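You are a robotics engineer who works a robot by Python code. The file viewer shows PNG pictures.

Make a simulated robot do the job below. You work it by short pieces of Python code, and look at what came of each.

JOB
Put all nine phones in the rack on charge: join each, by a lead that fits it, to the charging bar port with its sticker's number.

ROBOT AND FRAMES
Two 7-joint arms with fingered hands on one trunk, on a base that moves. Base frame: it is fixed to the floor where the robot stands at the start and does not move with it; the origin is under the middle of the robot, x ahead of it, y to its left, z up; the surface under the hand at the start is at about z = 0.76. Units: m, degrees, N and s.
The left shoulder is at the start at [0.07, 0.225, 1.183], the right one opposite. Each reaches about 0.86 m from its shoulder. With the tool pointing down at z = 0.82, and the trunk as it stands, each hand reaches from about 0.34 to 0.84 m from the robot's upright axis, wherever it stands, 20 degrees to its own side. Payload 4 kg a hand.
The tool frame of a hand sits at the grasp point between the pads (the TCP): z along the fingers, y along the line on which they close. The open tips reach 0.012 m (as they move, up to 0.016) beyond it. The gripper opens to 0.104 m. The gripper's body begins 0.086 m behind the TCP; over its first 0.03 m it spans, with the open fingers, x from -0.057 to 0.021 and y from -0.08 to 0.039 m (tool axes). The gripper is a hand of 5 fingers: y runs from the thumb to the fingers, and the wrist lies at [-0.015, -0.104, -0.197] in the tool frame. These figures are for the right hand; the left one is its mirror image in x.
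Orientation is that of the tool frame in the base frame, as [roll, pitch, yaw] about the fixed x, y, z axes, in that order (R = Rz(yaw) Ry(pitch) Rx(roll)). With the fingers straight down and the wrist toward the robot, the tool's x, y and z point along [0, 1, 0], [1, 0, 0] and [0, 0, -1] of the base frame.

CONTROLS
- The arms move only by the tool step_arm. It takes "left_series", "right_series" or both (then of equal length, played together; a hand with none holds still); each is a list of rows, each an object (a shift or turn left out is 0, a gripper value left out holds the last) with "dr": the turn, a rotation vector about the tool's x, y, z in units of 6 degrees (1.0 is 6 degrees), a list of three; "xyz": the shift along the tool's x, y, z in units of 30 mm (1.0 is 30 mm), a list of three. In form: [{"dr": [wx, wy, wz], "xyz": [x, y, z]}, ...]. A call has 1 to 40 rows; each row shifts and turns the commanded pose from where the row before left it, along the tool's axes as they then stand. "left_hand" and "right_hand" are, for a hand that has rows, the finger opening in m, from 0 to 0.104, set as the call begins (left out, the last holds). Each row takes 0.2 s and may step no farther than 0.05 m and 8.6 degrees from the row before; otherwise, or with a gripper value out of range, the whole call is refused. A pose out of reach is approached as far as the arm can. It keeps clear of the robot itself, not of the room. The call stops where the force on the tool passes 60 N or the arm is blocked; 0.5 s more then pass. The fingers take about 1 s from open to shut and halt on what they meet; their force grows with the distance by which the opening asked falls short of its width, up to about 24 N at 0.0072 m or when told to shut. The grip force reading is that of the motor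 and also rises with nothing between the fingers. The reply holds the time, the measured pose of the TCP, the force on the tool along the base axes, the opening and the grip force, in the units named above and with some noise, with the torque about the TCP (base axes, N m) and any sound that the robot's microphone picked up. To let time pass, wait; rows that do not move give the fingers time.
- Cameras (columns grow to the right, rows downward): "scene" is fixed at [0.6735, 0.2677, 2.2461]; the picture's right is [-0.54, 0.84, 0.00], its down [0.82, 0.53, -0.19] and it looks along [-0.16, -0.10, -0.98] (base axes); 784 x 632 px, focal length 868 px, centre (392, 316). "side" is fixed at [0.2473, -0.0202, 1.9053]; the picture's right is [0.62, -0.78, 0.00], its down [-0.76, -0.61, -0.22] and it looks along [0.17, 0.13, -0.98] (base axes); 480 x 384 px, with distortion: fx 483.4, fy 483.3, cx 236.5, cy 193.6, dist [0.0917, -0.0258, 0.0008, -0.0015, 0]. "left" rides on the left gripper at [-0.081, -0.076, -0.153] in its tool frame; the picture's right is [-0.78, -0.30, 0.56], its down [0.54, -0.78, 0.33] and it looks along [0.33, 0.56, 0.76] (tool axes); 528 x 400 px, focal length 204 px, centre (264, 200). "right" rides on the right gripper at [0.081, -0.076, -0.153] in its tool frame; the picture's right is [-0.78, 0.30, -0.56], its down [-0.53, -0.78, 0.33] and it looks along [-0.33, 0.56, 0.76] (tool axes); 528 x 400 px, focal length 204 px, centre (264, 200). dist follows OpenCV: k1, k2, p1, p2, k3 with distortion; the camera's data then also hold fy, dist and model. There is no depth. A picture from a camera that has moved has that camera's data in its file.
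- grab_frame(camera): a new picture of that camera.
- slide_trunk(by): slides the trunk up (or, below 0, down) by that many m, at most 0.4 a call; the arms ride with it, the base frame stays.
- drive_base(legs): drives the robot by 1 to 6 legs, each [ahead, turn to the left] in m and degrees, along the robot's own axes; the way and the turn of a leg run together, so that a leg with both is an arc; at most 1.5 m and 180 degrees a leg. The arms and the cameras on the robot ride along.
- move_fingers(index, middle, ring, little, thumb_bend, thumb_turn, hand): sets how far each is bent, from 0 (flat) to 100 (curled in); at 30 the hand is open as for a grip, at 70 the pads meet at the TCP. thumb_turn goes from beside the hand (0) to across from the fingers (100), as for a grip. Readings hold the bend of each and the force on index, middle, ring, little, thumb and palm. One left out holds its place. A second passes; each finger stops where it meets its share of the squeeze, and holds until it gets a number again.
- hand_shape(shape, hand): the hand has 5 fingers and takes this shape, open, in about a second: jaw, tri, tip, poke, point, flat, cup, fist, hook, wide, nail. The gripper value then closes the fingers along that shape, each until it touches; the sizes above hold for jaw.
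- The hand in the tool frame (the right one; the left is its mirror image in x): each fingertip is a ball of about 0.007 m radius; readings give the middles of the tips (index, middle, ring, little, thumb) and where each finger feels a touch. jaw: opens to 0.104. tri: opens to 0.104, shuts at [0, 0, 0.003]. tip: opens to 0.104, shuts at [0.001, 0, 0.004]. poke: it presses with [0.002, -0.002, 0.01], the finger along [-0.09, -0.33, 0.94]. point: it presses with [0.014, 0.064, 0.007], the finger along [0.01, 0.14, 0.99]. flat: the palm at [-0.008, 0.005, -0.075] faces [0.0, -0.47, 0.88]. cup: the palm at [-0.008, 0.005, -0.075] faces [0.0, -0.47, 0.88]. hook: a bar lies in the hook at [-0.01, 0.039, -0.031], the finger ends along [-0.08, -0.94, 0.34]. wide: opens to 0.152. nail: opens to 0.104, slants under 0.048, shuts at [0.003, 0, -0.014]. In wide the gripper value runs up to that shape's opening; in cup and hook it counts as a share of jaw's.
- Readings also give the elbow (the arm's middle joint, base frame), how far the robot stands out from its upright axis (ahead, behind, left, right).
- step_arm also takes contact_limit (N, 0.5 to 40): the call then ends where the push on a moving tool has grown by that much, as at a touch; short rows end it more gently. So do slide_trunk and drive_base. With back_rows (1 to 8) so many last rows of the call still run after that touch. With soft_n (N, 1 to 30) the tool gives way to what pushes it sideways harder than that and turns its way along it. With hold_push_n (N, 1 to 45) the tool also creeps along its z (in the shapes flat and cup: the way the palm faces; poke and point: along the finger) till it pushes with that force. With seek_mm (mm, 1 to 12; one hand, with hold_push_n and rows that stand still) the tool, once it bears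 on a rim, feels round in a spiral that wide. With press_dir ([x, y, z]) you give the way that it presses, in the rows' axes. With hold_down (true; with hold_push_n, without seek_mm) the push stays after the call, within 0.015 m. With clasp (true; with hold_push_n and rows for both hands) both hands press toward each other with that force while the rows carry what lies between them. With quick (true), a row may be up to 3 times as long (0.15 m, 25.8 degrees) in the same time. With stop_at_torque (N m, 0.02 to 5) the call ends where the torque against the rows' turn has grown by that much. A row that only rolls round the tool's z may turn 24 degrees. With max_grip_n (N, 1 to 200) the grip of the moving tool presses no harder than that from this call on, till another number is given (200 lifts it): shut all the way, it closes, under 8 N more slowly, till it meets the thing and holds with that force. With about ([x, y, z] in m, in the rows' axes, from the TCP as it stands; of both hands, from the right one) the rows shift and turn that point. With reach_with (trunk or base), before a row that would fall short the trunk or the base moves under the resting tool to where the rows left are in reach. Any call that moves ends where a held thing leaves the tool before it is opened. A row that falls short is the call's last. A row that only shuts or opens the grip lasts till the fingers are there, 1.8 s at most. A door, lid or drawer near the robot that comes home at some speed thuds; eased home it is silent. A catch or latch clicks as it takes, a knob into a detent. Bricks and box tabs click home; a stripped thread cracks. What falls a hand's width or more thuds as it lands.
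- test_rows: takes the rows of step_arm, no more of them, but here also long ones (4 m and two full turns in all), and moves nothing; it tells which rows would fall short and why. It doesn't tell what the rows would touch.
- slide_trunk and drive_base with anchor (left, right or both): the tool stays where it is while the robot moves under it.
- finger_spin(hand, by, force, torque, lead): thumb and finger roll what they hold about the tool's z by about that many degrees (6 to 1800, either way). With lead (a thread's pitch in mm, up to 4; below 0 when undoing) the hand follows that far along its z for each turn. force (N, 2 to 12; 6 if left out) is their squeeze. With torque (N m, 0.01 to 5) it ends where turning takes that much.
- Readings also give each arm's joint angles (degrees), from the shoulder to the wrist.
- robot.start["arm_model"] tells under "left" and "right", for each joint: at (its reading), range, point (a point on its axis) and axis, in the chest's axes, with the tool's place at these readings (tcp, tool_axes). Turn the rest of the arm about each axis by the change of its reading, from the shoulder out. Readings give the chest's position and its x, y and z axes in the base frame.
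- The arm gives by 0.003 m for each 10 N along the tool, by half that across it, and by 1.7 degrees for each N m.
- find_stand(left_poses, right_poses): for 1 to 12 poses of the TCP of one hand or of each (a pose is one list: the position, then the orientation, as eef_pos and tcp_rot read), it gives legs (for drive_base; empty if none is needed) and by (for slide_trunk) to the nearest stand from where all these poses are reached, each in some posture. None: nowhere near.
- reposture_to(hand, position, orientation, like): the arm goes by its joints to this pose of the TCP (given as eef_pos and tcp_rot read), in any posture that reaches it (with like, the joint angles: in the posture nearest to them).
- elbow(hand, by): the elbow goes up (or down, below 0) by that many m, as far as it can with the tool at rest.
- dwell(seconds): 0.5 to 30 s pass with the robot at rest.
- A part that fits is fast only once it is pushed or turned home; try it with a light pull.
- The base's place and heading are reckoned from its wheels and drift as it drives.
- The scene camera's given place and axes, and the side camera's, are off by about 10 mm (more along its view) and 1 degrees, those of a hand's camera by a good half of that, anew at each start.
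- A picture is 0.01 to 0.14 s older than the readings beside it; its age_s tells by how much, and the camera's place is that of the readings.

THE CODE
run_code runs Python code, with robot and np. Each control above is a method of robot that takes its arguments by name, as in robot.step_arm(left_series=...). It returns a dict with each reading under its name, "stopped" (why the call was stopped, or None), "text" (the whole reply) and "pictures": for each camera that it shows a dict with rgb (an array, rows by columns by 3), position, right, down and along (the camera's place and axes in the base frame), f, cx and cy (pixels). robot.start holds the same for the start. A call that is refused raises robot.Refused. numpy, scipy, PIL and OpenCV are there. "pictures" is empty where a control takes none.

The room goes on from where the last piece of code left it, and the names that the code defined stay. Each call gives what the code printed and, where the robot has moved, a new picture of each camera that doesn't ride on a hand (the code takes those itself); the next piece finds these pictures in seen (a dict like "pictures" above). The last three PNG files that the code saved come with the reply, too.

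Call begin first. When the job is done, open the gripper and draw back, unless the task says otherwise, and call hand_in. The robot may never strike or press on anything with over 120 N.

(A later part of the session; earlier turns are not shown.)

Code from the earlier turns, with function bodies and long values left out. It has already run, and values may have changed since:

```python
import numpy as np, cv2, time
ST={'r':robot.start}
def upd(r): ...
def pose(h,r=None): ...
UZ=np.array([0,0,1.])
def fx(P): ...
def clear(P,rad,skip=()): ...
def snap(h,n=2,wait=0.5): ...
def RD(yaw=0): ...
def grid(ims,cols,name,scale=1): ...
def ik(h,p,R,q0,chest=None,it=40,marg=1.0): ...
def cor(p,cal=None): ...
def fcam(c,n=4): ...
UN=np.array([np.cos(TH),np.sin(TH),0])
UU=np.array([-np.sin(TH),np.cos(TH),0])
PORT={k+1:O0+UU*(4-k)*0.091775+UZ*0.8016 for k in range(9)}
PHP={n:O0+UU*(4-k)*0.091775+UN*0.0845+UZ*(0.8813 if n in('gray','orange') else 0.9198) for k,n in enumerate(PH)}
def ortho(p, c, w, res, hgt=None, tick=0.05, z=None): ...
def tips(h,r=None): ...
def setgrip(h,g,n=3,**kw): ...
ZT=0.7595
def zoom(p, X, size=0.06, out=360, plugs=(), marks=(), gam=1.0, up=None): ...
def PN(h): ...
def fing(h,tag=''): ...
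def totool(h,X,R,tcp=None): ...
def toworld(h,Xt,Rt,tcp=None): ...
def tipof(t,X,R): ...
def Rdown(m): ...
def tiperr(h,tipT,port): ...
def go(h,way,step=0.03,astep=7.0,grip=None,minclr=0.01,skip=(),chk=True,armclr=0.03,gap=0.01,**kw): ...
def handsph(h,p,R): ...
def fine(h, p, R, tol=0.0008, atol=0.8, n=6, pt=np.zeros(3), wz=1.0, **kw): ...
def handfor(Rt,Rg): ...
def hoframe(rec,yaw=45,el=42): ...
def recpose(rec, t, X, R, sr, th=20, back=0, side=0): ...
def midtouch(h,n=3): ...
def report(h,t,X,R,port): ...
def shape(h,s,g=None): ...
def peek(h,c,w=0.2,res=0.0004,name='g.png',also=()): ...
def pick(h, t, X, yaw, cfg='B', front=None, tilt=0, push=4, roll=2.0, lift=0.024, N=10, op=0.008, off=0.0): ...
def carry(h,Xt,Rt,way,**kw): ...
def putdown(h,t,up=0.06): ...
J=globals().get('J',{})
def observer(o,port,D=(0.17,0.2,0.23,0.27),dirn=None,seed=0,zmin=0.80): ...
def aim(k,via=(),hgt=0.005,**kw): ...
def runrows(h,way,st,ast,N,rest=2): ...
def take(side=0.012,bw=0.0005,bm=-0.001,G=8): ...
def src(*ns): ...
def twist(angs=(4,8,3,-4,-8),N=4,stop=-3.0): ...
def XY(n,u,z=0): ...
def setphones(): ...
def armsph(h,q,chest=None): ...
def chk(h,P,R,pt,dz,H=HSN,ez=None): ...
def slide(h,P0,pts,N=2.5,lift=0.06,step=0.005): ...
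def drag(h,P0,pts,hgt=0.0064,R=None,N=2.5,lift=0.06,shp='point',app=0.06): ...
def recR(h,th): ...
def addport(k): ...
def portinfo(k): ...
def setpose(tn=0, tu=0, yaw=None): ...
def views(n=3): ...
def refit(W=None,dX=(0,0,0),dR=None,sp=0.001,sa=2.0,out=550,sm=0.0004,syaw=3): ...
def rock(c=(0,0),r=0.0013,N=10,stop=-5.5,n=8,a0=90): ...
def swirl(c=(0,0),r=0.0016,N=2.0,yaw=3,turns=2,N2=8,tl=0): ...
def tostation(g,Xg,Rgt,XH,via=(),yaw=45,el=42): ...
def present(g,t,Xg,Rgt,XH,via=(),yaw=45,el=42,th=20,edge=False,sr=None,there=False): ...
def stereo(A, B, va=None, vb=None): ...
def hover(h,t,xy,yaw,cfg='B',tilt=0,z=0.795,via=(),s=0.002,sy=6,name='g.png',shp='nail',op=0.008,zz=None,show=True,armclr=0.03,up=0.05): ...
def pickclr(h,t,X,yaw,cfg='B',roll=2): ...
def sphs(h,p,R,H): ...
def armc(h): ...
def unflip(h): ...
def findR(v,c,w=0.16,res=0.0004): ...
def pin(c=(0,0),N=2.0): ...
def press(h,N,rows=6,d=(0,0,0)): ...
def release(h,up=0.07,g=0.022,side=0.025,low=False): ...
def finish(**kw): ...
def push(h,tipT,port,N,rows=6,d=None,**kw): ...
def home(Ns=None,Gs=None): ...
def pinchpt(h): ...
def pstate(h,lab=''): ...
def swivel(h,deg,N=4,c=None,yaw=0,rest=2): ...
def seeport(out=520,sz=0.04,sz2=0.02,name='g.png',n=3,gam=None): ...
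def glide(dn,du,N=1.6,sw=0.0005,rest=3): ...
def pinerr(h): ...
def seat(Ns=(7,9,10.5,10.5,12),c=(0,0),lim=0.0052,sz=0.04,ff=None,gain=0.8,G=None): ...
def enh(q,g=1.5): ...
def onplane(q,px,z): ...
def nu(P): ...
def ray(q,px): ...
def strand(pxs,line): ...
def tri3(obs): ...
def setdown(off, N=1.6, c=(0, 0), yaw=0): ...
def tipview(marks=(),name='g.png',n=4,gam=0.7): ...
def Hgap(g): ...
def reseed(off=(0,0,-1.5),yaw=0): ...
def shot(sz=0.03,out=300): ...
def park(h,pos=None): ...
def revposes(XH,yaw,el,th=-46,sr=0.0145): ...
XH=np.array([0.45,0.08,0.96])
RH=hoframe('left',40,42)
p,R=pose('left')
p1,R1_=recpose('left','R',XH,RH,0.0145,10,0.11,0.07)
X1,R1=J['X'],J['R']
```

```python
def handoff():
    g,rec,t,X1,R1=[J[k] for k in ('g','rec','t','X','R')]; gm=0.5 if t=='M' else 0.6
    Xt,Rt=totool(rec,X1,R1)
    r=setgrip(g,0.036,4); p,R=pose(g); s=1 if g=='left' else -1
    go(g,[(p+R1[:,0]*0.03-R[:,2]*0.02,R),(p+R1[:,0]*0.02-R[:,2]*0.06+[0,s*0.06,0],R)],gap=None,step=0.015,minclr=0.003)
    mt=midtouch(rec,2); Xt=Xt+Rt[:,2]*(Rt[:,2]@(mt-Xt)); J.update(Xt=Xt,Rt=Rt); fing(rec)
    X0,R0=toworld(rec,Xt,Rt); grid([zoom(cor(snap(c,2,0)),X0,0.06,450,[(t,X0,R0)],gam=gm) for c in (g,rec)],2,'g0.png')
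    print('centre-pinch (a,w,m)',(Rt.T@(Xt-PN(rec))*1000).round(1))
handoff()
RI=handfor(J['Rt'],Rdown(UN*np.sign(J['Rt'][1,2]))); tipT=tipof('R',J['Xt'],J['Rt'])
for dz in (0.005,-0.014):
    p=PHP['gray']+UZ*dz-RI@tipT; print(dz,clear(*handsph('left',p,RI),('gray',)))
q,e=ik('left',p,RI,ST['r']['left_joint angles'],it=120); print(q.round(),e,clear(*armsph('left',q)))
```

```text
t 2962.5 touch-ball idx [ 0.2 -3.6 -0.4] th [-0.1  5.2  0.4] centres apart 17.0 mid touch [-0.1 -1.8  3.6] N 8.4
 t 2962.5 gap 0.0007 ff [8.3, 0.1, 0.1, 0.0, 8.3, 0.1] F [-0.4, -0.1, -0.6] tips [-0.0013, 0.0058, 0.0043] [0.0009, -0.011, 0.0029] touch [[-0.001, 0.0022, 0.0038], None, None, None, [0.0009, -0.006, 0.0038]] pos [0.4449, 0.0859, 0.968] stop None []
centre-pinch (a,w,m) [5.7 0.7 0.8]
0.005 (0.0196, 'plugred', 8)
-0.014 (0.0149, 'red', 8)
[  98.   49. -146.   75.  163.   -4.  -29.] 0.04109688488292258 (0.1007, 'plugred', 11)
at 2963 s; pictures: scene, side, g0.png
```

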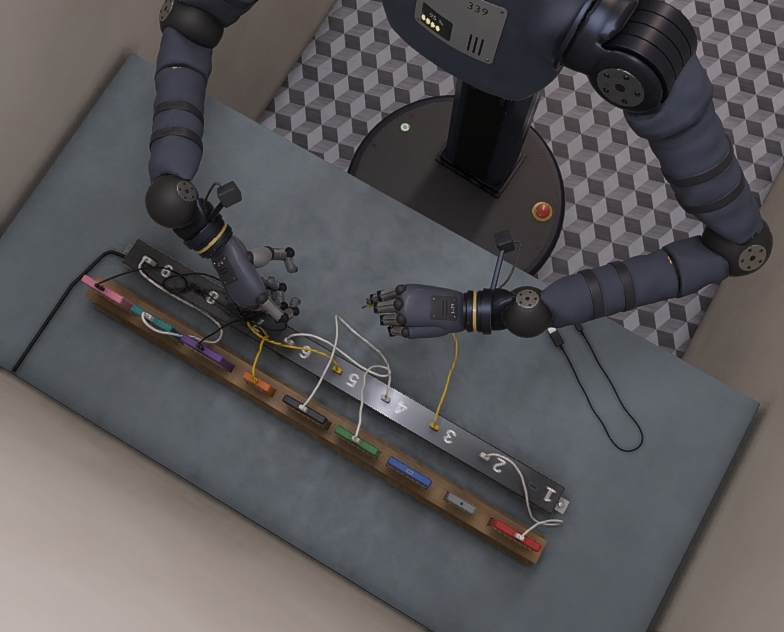

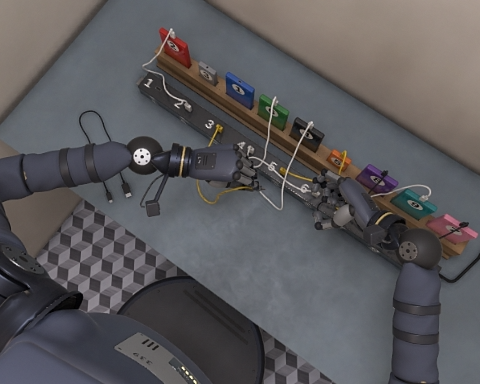

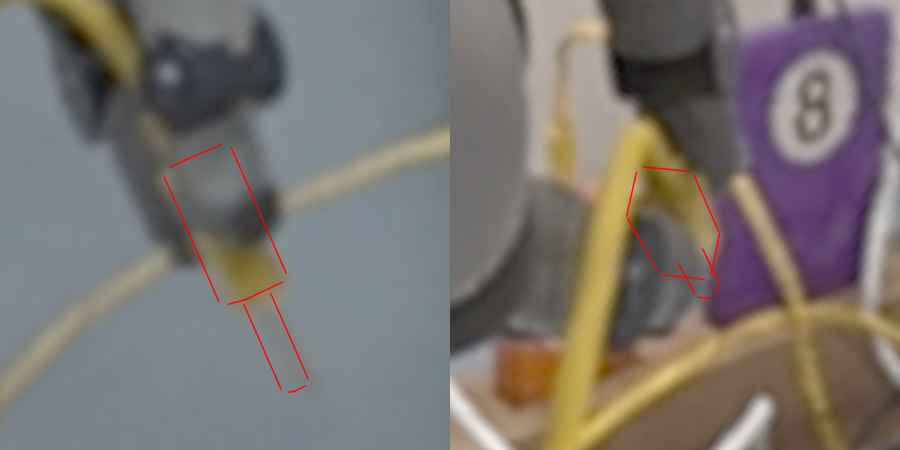

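```python
aim('gray',via=[(0.47,0.20,0.96),(0.55,0.33,0.96)],hgt=0.008,dirn=[-0.9,-1,0.55],D=(0.15,0.18,0.22,0.26,0.3),zmin=0.90)
print(ST['r']['left_joint angles'],ST['r']['right_joint angles']); fing('left')
```

```text
elbow [0.2135, 0.4237, 1.0409]
reg [array([ 0.4, -1. , -0.3]), array([-1. ,  0.5, -0.1])]
t 2980.2 touch-ball idx [ 0.7 -4.2  0.7] th [-0.8  4.1 -0.2] centres apart 16.6 mid touch [ 0.3 -2.4  3.9] N 7.7
tilt n 0.1 u 1.8 yaw 0.3 tip err [-0.4  0.9 10.1] centre-pinch (a,w,m) [ 3.5  0.2 -0.8]
fit moved [-2.   0.1  0.2] [-0.   0.3  1.7] tips [-0.0013  0.0058  0.0043] [ 0.002  -0.0104  0.0031] 7.6
[28.3, 37.6, -12.8, 85.3, 42.2, -68.1, 14.2] [41.1, -9.6, -59.5, 65.6, -52.6, -26.2, 37.2]
 t 2980.2 gap 0.0006 ff [7.6, 0.1, 0.1, 0.1, 7.6, 0.0] F [-0.5, -0.2, -0.2] tips [-0.0013, 0.0058, 0.0043] [0.002, -0.0104, 0.0031] touch [[-0.0003, 0.0013, 0.0051], None, None, None, [0.0014, -0.0063, 0.0031]] pos [0.6218, 0.3541, 0.9226] stop None []
at 2980 s; pictures: scene, side, g.png
```

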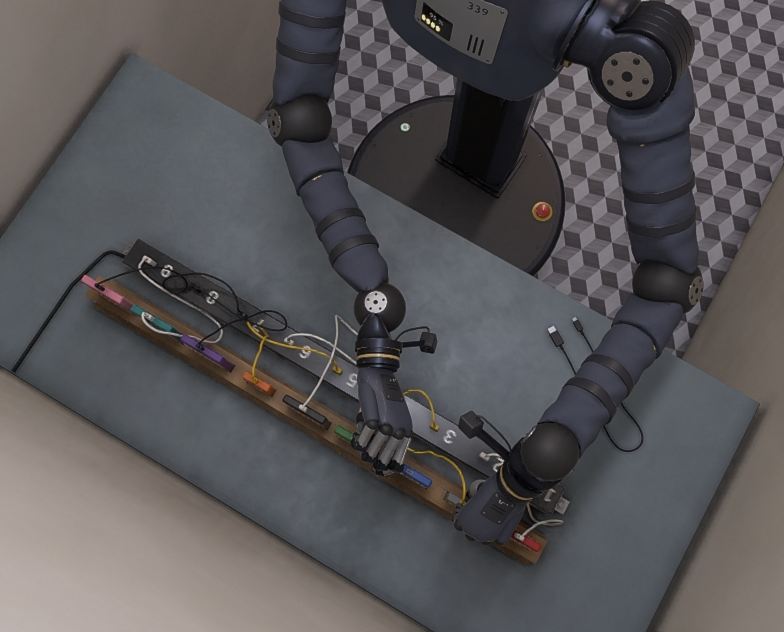

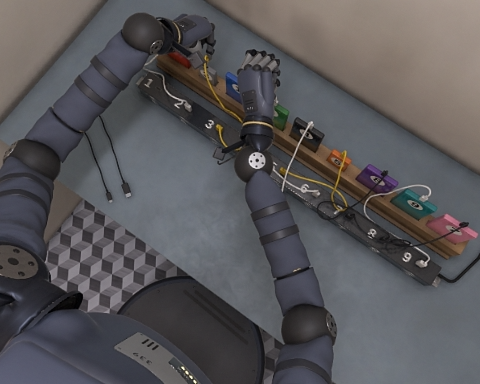

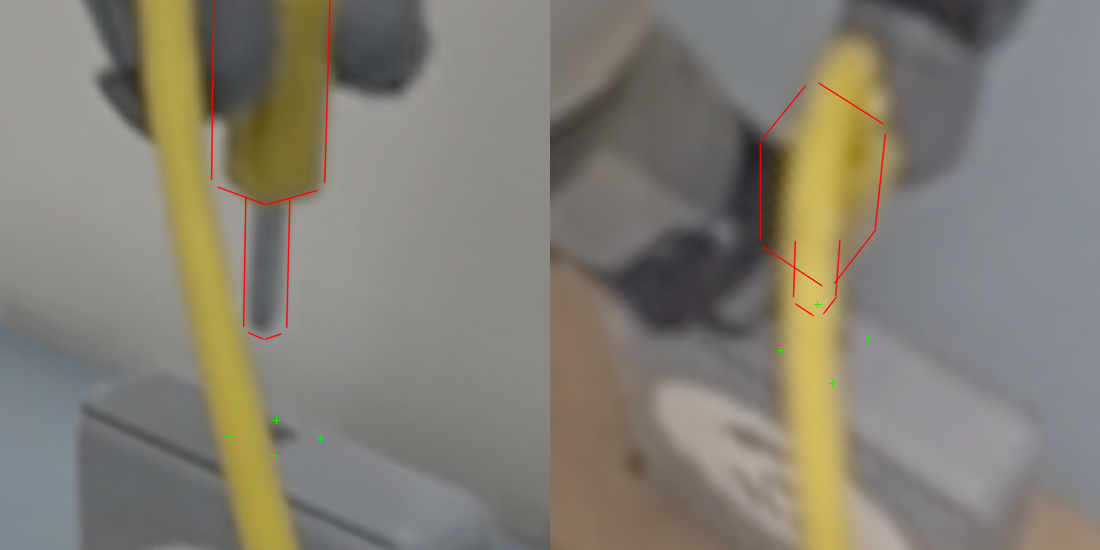

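```python
vA=cor(snap('right',4,0)); print(vA['position']-J['port'])
observer('right',J['port'],D=(0.17,0.2,0.23,0.26,0.3),dirn=[-1,-0.45,0.5],zmin=0.88,direct=True)
vB=cor(snap('right',4)); print(vB['position']-J['port']); fing('left')
QA,QB=[zoom(v,J['port']+UZ*0.012,0.05,600,gam=0.8) for v in (vA,vB)]
grid([QA,QB],2,'g.png')
```

```text
[-0.1356 -0.1614  0.0894]
[-0.1927 -0.1112  0.1396]
 t 2983.2 gap 0.0006 ff [7.5, 0.0, 0.1, 0.0, 7.6, 0.0] F [0.6, -0.1, 0.2] tips [-0.0013, 0.0058, 0.0043] [0.002, -0.0104, 0.0031] touch [[-0.0014, 0.0015, 0.004], None, None, None, [0.0011, -0.0054, 0.0026]] pos [0.6218, 0.3541, 0.9226] stop None []
at 2983 s; pictures: scene, side, g.png
```

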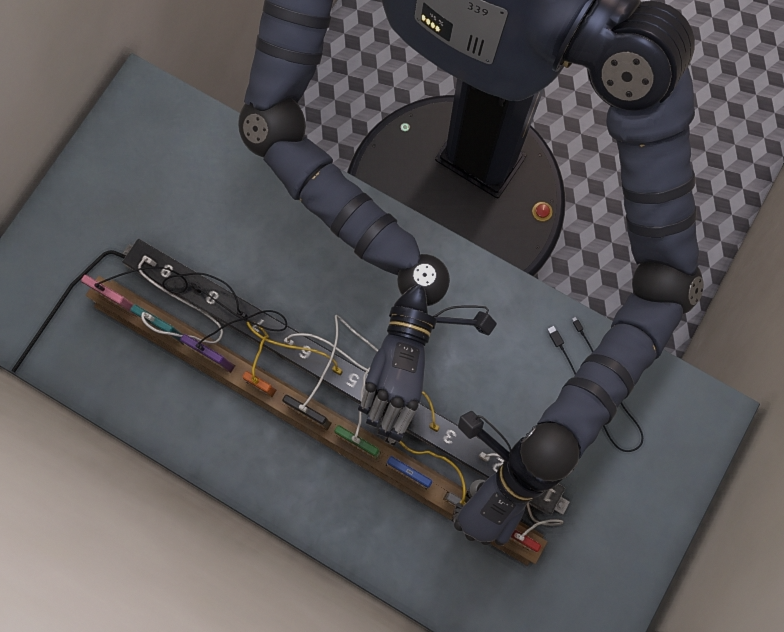

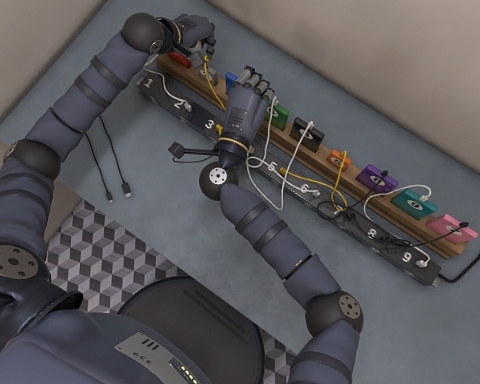

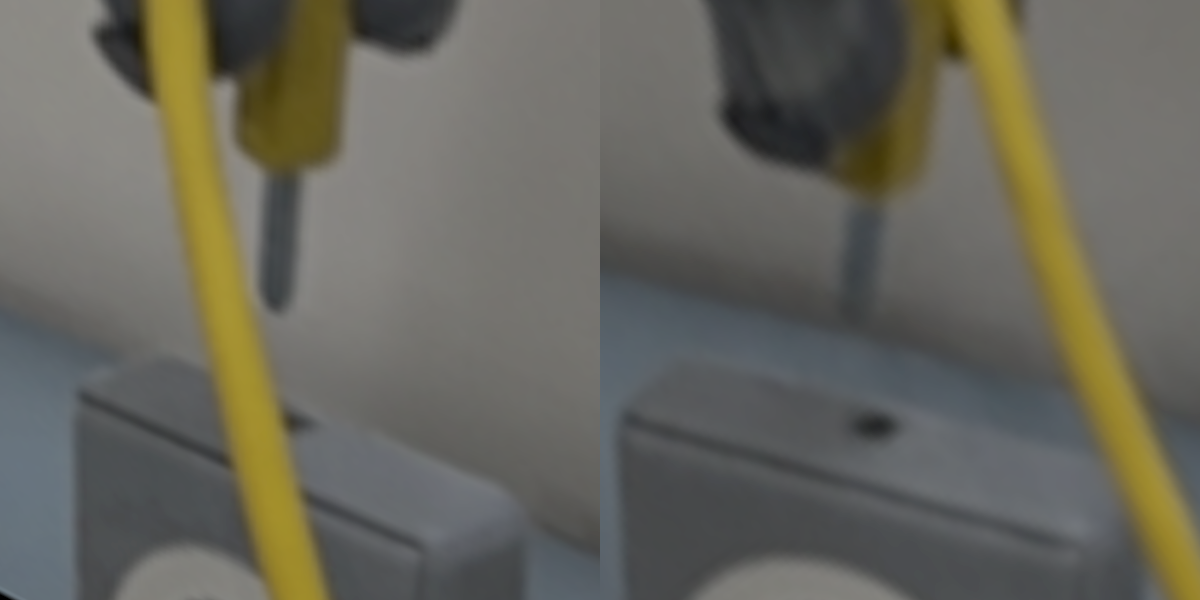

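```python
def selfreg(q,px,P):
    # shift the zoomed view so that pixel px looks at P
    q=dict(q); d=ray(q,px); s=(P-q['position'])@d; q['position']=q['position']+(P-(q['position']+d*s)); return q
A=selfreg(QA,(287,420),J['port']); B=selfreg(QB,(274,425),J['port']); print((A['position']-QA['position'])*1000,(B['position']-QB['position'])*1000)
tp,e=tri3([(A,(276,312)),(B,(254,322))]); rt,e2=tri3([(A,(284,172)),(B,(266,198))])
F=lambda P:((fx(P)-fx(J['port']))[0]*1000).round(1)
print('tip',F(tp),e,'root',F(rt),e2,'model tip',tiperr('left',J['tipT'],J['port'])); pstate('left')
```

```text
[ 0.5579 -0.9855 -0.9571] [ 1.2345 -1.7978  0.2373]
tip [1.  2.4 8.9] [np.float64(0.1), np.float64(0.1)] root [ 0.3  0.7 21.7] [np.float64(0.1), np.float64(0.1)] model tip [-0.4  0.9 10.1]
 pinch [ 0.4 -0.2 37.6] lineyaw -11.6 lean -9.9 F [ 0.3 -0.   0.2] ff 7.5 7.6 dx -3.3 dy 16.2
at 2983 s; pictures: none, as the robot has not moved
```

```python
h='left'
e=(np.array([0.3,1.9,9.6])-tiperr(h,J['tipT'],J['port']))/1000; X,R=toworld(h,J['Xt'],J['Rt']); J['Xt'],J['Rt'],J['tipT']=report(h,'R',X+UN*e[0]+UU*e[1]+UZ*e[2],R,J['port'])
setpose(0,5,0)
R0=handfor(J['Rt'],Rdown(UN*np.sign(J['Rt'][1,2])))
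for dz in (0.003,-0.014): print(clear(*handsph(h,J['port']+UZ*dz-R0@J['tipT'],R0),('gray',)))
fine(h,J['port']+UZ*0.006,R0,0.0006,0.8,pt=J['tipT'],wz=0.3,n=5)
fine(h,J['port']+UZ*0.003,R0,0.0004,0.8,pt=J['tipT'],wz=0.3,n=5); print(tiperr(h,J['tipT'],J['port'])); pstate(h)
q=tipview(gam=0.9)
```

```text
tilt n 0.1 u 1.8 yaw 0.3 tip err [0.3 1.9 9.6] centre-pinch (a,w,m) [ 4.1  1.2 -0.1]
tilt n -0.0 u 5.0 yaw 0.0 tip err [0.3 1.9 9.6] centre-pinch (a,w,m) [ 4.1 -0.3 -0.1]
(0.0147, 'plugred', 8)
(0.008, 'plugred', 9)
[-0.9  0.6  2.2]
 pinch [-0.6  0.9 30.3] lineyaw -11.8 lean -14.9 F [ 0.   0.2 -0.2] ff 7.6 7.5 dx -3.3 dy 16.2
at 2988 s; pictures: scene, side, g.png
```

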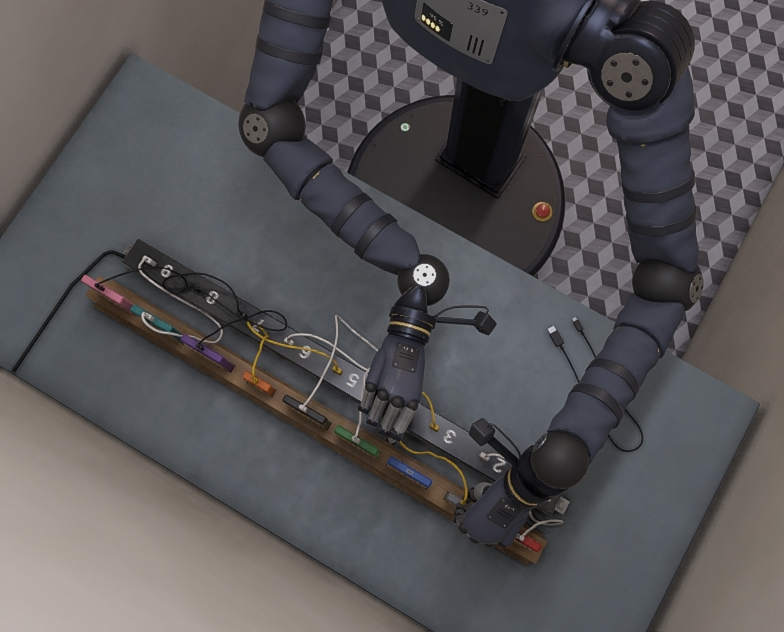

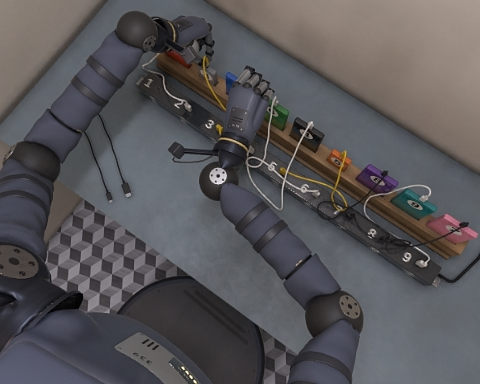

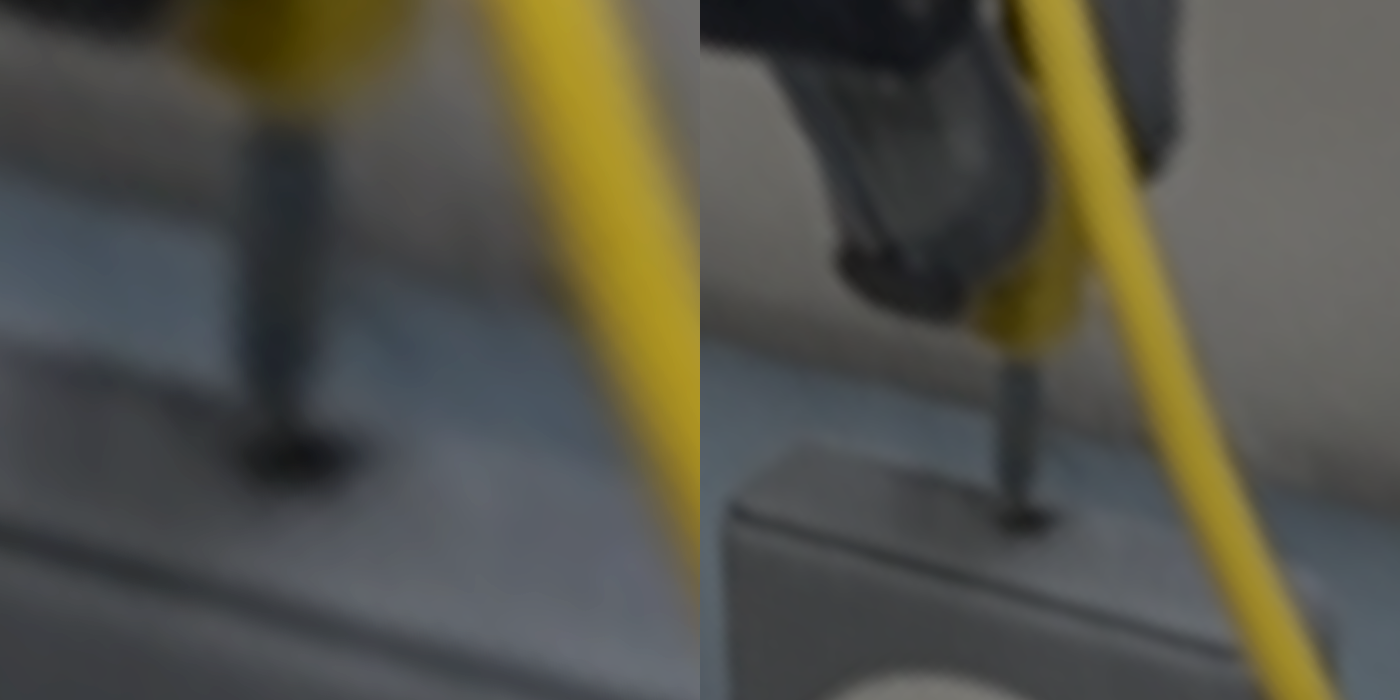

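```python
fine(h,J['port']+UZ*0.002,R0,0.0003,0.8,pt=J['tipT'],wz=0.2,n=6); print(tiperr(h,J['tipT'],J['port']))
for i in range(4):
    r,Fm=runrows(h,[pose(h)],1,1,1.6,4); print(tiperr(h,J['tipT'],J['port']),Fm)
    if Fm[2]>0.9 or tiperr(h,J['tipT'],J['port'])[2]<-5: break
pstate(h); q=tipview(gam=0.9)
```

```text
[ 0.2 -0.4  1.8]
[ 0.1 -0.5 -1.7] [ 0.1 -0.2 -0.3]
[ 0.4  0.3 -1.9] [-0.4  0.1  0.6]
[ 0.4  0.3 -1.9] [-0.2  0.   1.4]
 pinch [ 0.5  0.4 26. ] lineyaw -13.6 lean -14.9 F [-0.2  0.   1.4] ff 7.8 7.9 dx -3.6 dy 15.7
at 2994 s; pictures: scene, side, g.png
```

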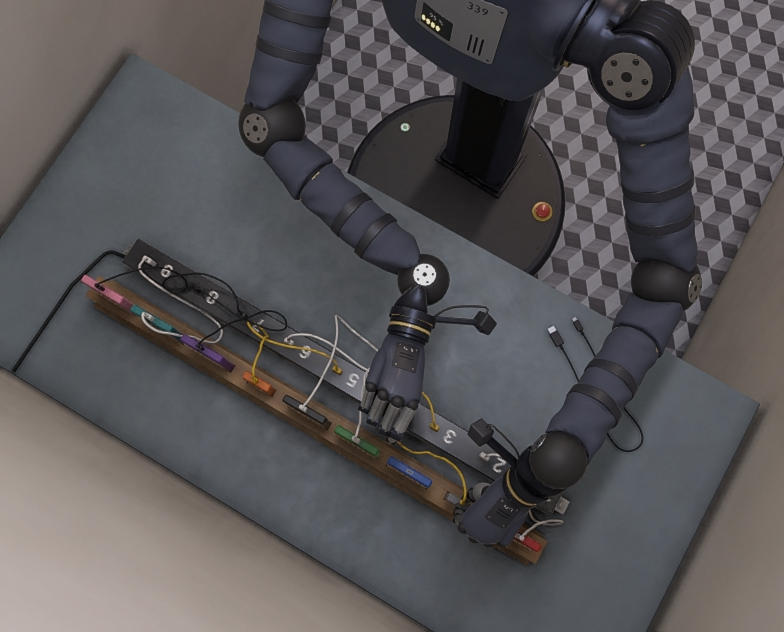

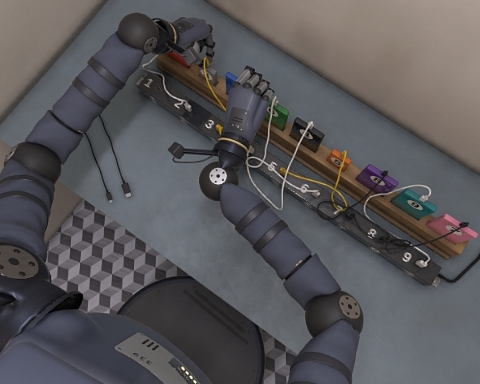

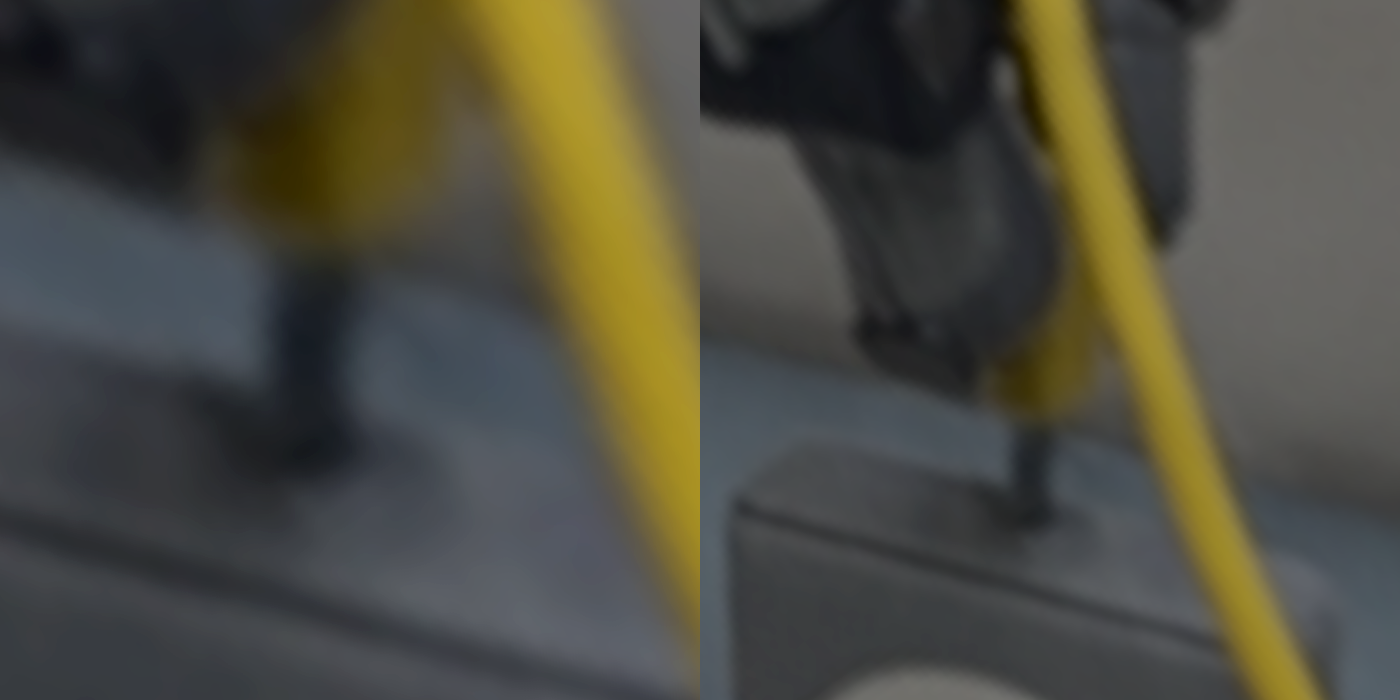

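```python
ok=seat((4,6,8,10),c=(0.1,0.7),lim=0.0065)
```

```text
push 4 err [-0.6 -0.6 -4.6] F(n,u,z) [ 0.2 -0.2  2.8] ff 8.3 8.2 dx -2.7 heard None 
4 pinch [-1.  -0.8 23.9] lineyaw -10.9 lean -14.9 F [ 0.2 -0.2  2.8] ff 8.3 8.2 dx -2.7 dy 16.5  
push 6 err [ 1.3  1.4 -8.4] F(n,u,z) [-0.2 -0.1  4.2] ff 8.5 8.7 dx -2.7 heard None 
6 pinch [ 0.8  1.2 20.1] lineyaw -10.8 lean -14.9 F [-0.2 -0.1  4.2] ff 8.5 8.7 dx -2.7 dy 16.5  
push 8 err [ 1.1  0.1 -9.7] F(n,u,z) [-0.3  0.4  7.2] ff 8.8 9.3 dx -2.7 heard None 
8 pinch [ 0.6 -0.1 18.8] lineyaw -10.8 lean -14.9 F [-0.3  0.4  7.2] ff 8.8 9.3 dx -2.7 dy 16.5  
push 10 err [ -0.6   1.5 -10. ] F(n,u,z) [-0.4 -0.   9.1] ff 9.4 9.7 dx -2.7 heard None 
10 pinch [-1.2  1.3 18.5] lineyaw -10.8 lean -14.9 F [-0.4 -0.   9.1] ff 9.4 9.7 dx -2.7 dy 16.5  
push 2 err [-0.2 -0.2 -9.7] F(n,u,z) [0.2 0.1 3.6] ff 8.7 8.6 dx -2.7 heard None 
 pinch [-0.6 -0.4 18.8] lineyaw -10.6 lean -14.8 F [0.2 0.1 3.6] ff 8.7 8.6 dx -2.7 dy 16.5  
no snap
at 3003 s; pictures: scene, side, g.png
```

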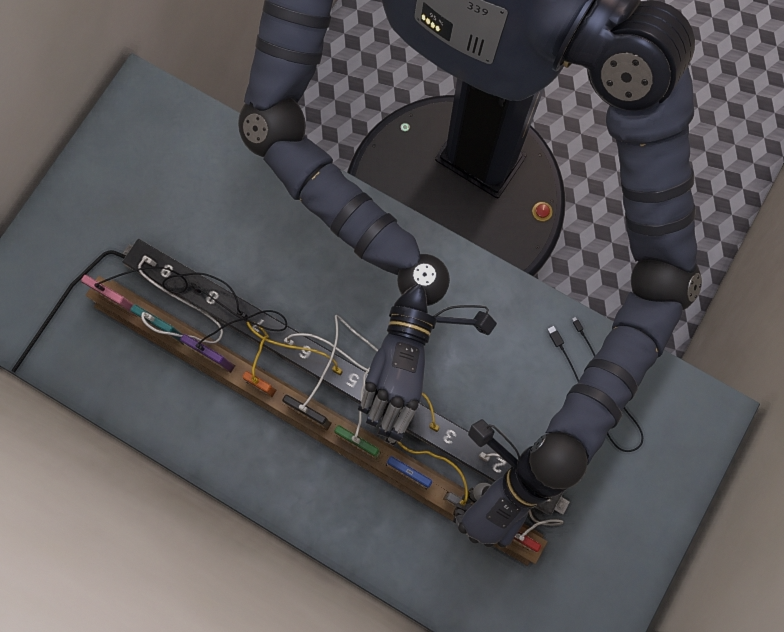

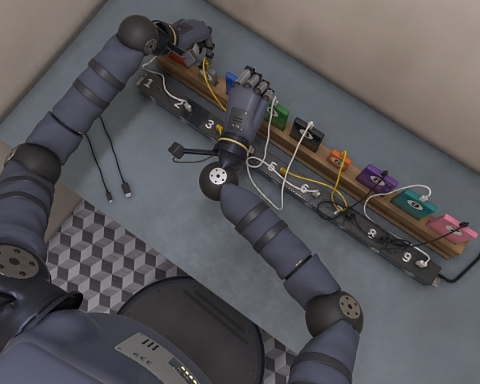

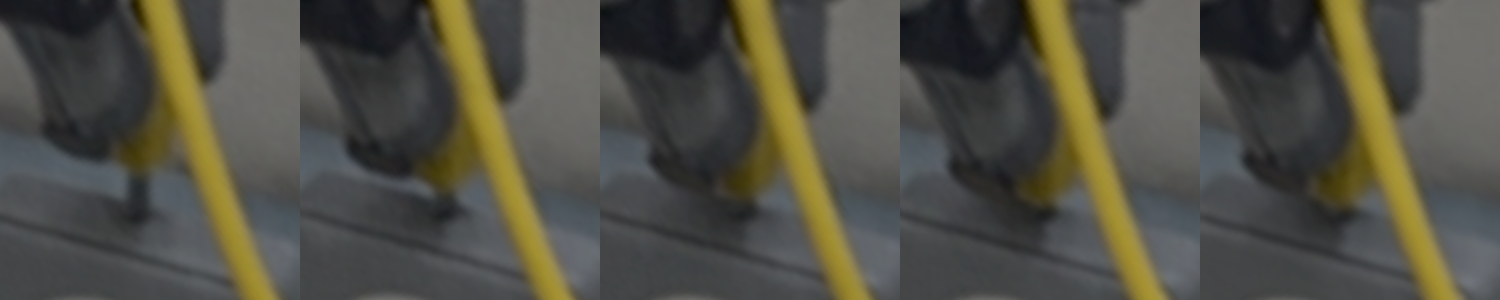

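```python
ok=seat((10,12,14,16),c=(0.0,0.5),lim=0.0065,gain=0.5,G=(10,12,13,14))
```

```text
push 10 err [  1.7   1.6 -12.2] F(n,u,z) [-0.5  0.   7.5] ff 10.5 10.9 dx -3.9 heard snap 
10 pinch [ 2.   0.6 16.1] lineyaw -13.1 lean -15.0 F [-0.5  0.   7.5] ff 10.5 10.9 dx -3.9 dy 17.0 snap 
push 2 err [ -0.9   0.9 -13. ] F(n,u,z) [-0.1 -0.1  2.9] ff 11.2 11.0 dx -5.1 heard None 
 pinch [-1.4  0.6 15.6] lineyaw -17.1 lean -14.9 F [-0.1 -0.1  2.9] ff 11.2 11.0 dx -5.1 dy 15.2  
SNAPPED
at 3007 s; pictures: scene, side, g.png
```

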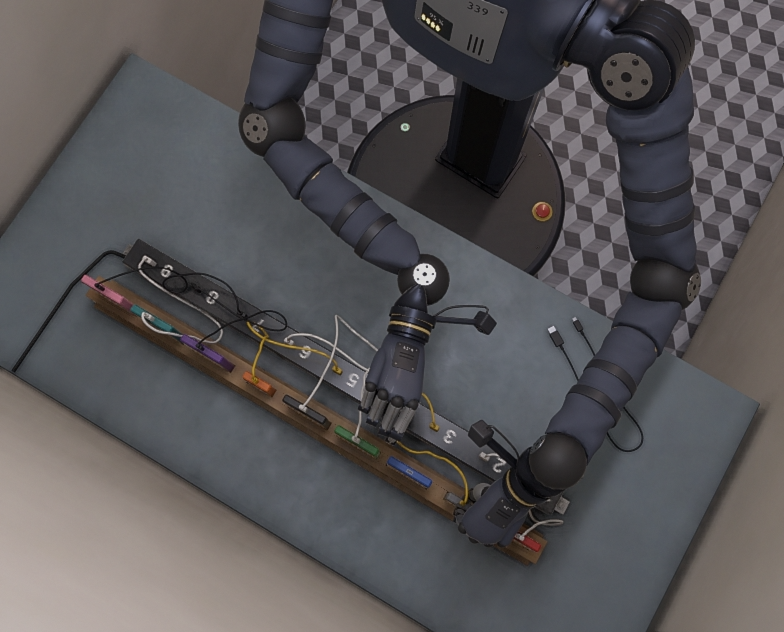

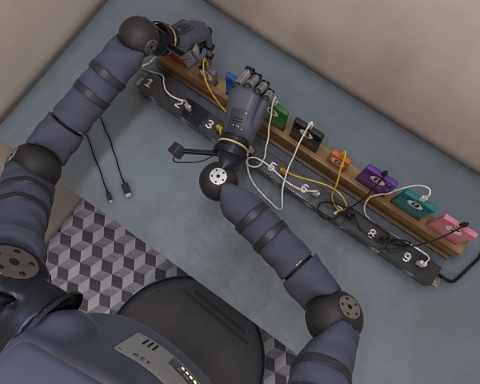

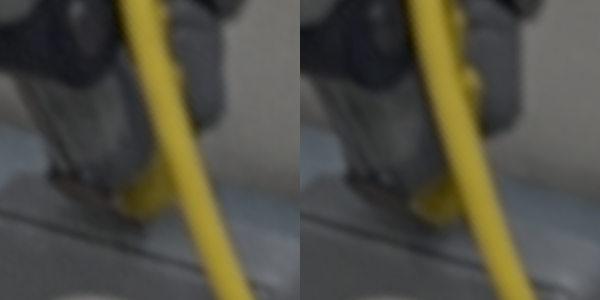

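```python
finish(low=True,side=0.010)
grid([J.pop('last'),ortho(cor(fcam('scene',3)),np.array([0.42,0.36,ZT+0.004]),0.5,0.0008)],2,'g.png')
```

```text
released None [-0.1, 0.1, -0.1] [0.1, 0.0, 0.0, 0.0, 0.1, 0.1] None
at 3028 s; pictures: scene, side, g.png
```

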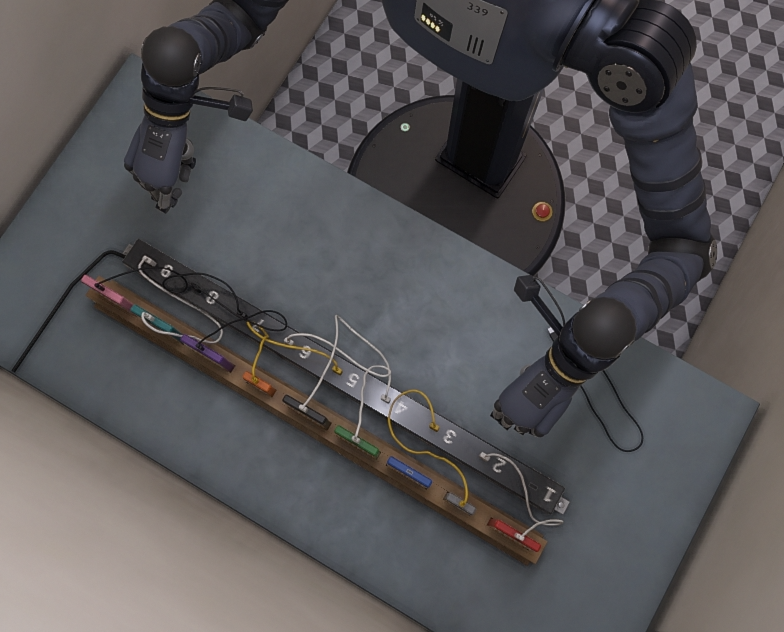

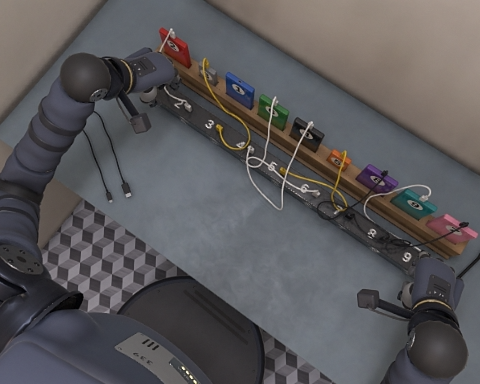

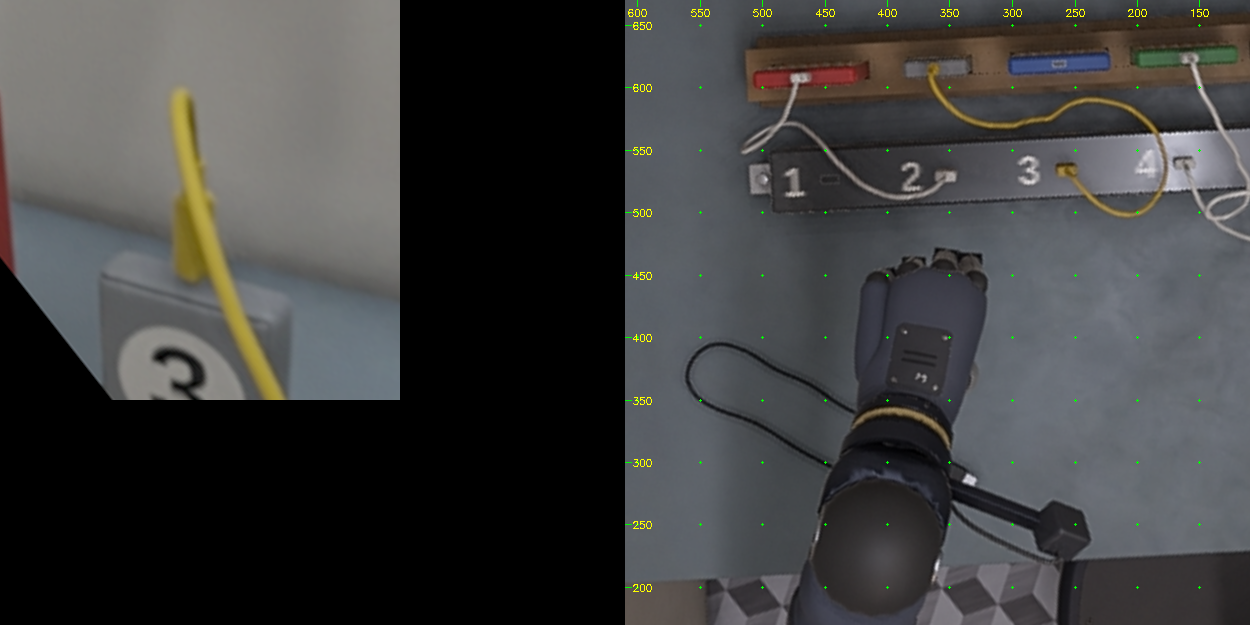

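```python
X,yw=hover('left','A',(0.295,0.349),-120,cfg='A',via=[(np.array([0.36,0.35,0.93]),RD(-20))])
```

```text
plug [0.2946 0.3503 0.7633] -117.2 q [-34.2, 21.4, 23.6, 115.8, 56.1, -61.6, -47.1] elbow [-0.0856, 0.3536, 1.0008] pick clearance ((0.1691, 'bar', 2), (0.1459, 'table', 11))
at 3032 s; pictures: scene, side, g.png
```

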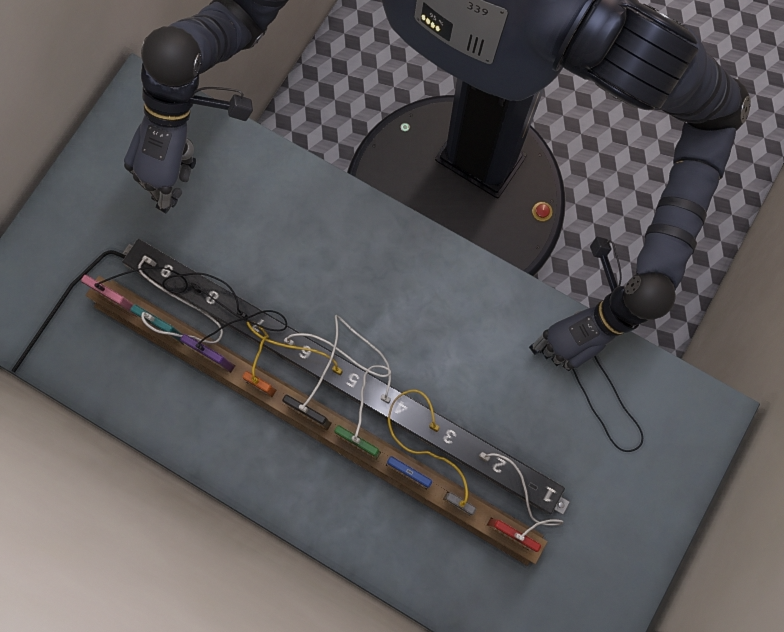

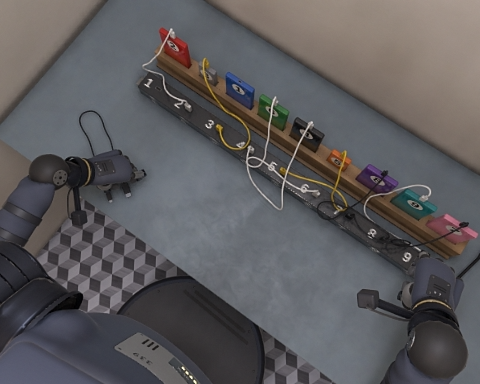

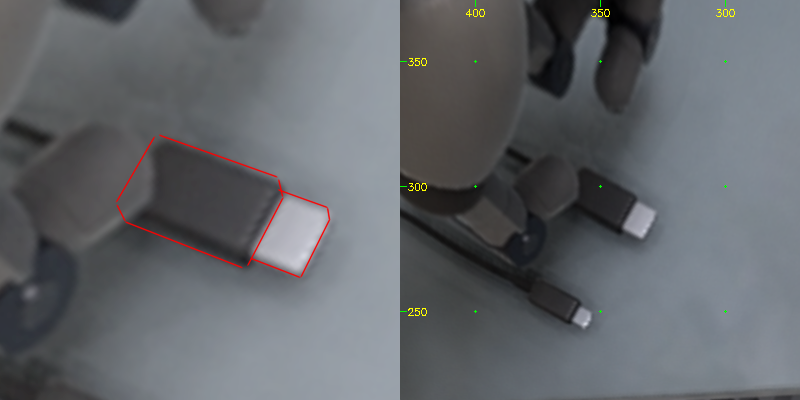

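```python
Xt,Rt=pick('left','A',X,yw,cfg='A',front=0.0135,op=0.007,off=0.001,lift=0.02)
r=carry('left',Xt,Rt,[((0.31,0.28,0.785),-110),((0.36,0.19,0.785),-90),((0.385,0.12,0.78),-75)],step=0.015); fing('left')
putdown('left','A')
peek('left',(0.385,0.12),also=('scene',))
```

```text
down: along -0.3 across 0.3 tip heights [10.1 10.4] [0.0, 0.1, 0.0, 0.0, 4.3, 0.1]
shut: heights [ 8.9 10. ] 0.011 [9.9, 0.0, 0.0, 0.1, 10.1, 0.0] None
lift None 0.0108 [8.9, 0.1, 0.0, 0.0, 9.1, 0.0]
 t 3044.9 gap 0.0107 ff [8.8, 0.0, 0.0, 0.0, 9.0, 0.0] F [-0.4, -0.6, 0.1] tips [-0.0036, 0.0112, -0.0129] [-0.0034, -0.0149, -0.0143] touch [[-0.0012, 0.0069, -0.0085], None, None, None, [-0.0004, -0.0088, -0.0096]] pos [0.3867, 0.1235, 0.7713] stop None []
at 3051 s; pictures: scene, side, g.png
```

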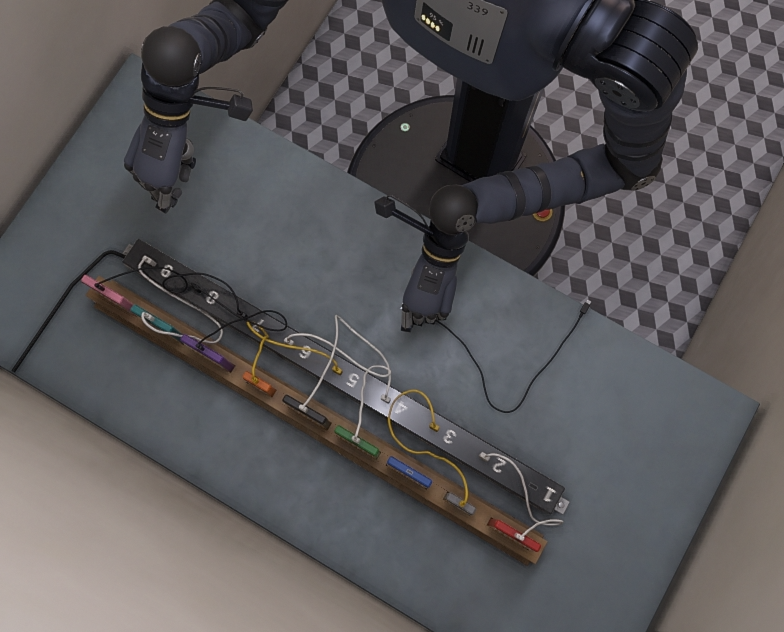

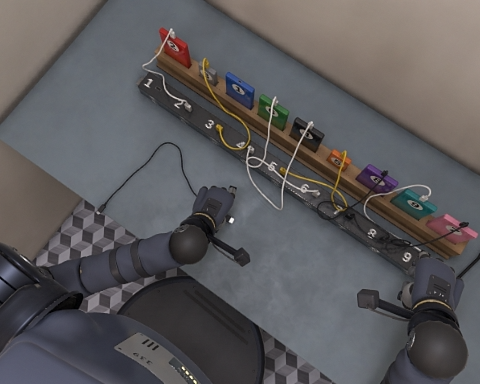

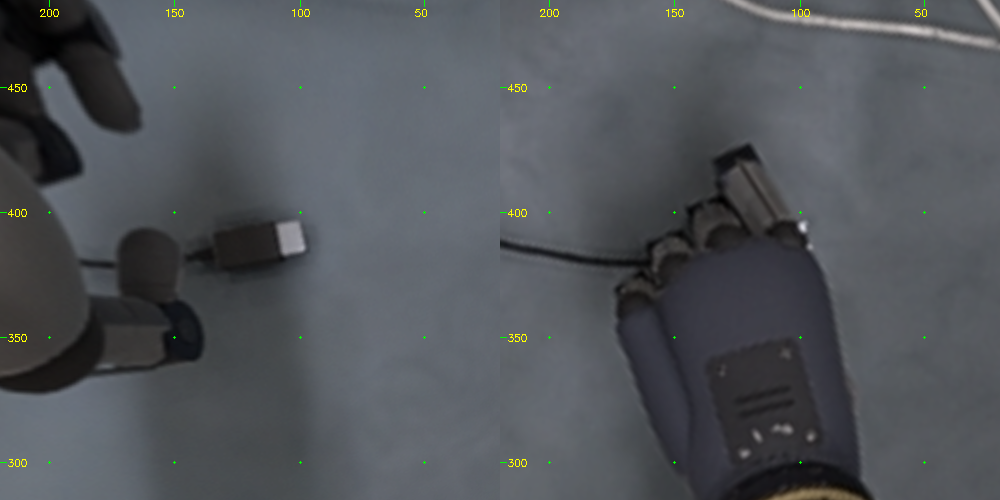

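```python
shape('left','tip',0.024)
go('left',[(np.array([0.42,0.25,0.93]),RD(0)),(np.array([0.45,0.40,0.93]),RD(0))],step=0.03)
w1=cor(snap('left',3))
go('left',[(np.array([0.44,0.56,0.90]),RD(-20))],step=0.03)
w2=cor(snap('left',3))
Pc=PORT[1]+UZ*0.04
QW=[zoom(v,Pc,0.28,600,marks=[PORT[1],PORT[1]+UZ*0.05]) for v in (w1,w2)]; print(w1['position'],w2['position'])
grid(QW,2,'g1.png')
go('left',[(np.array([0.44,0.45,0.97]),RD(-10)),(np.array([0.45,0.33,1.0]),RD(-10))],step=0.03)
X,yw=hover('right','A',(0.3865,0.122),-82,cfg='B',via=[(np.array([0.42,-0.05,0.95]),RD(10))])
```

```text
[0.3736 0.3211 1.0861] [0.3447 0.5092 1.056 ]
plug [0.3873 0.1204 0.7633] -79.7 q [14.0, -0.4, -64.9, 93.0, -18.9, -79.2, 58.7] elbow [0.1605, -0.2053, 0.9479] pick clearance ((0.0795, 'bar', 2), (0.1427, 'table', 4))
at 3066 s; pictures: scene, side, g1.png, g.png
```

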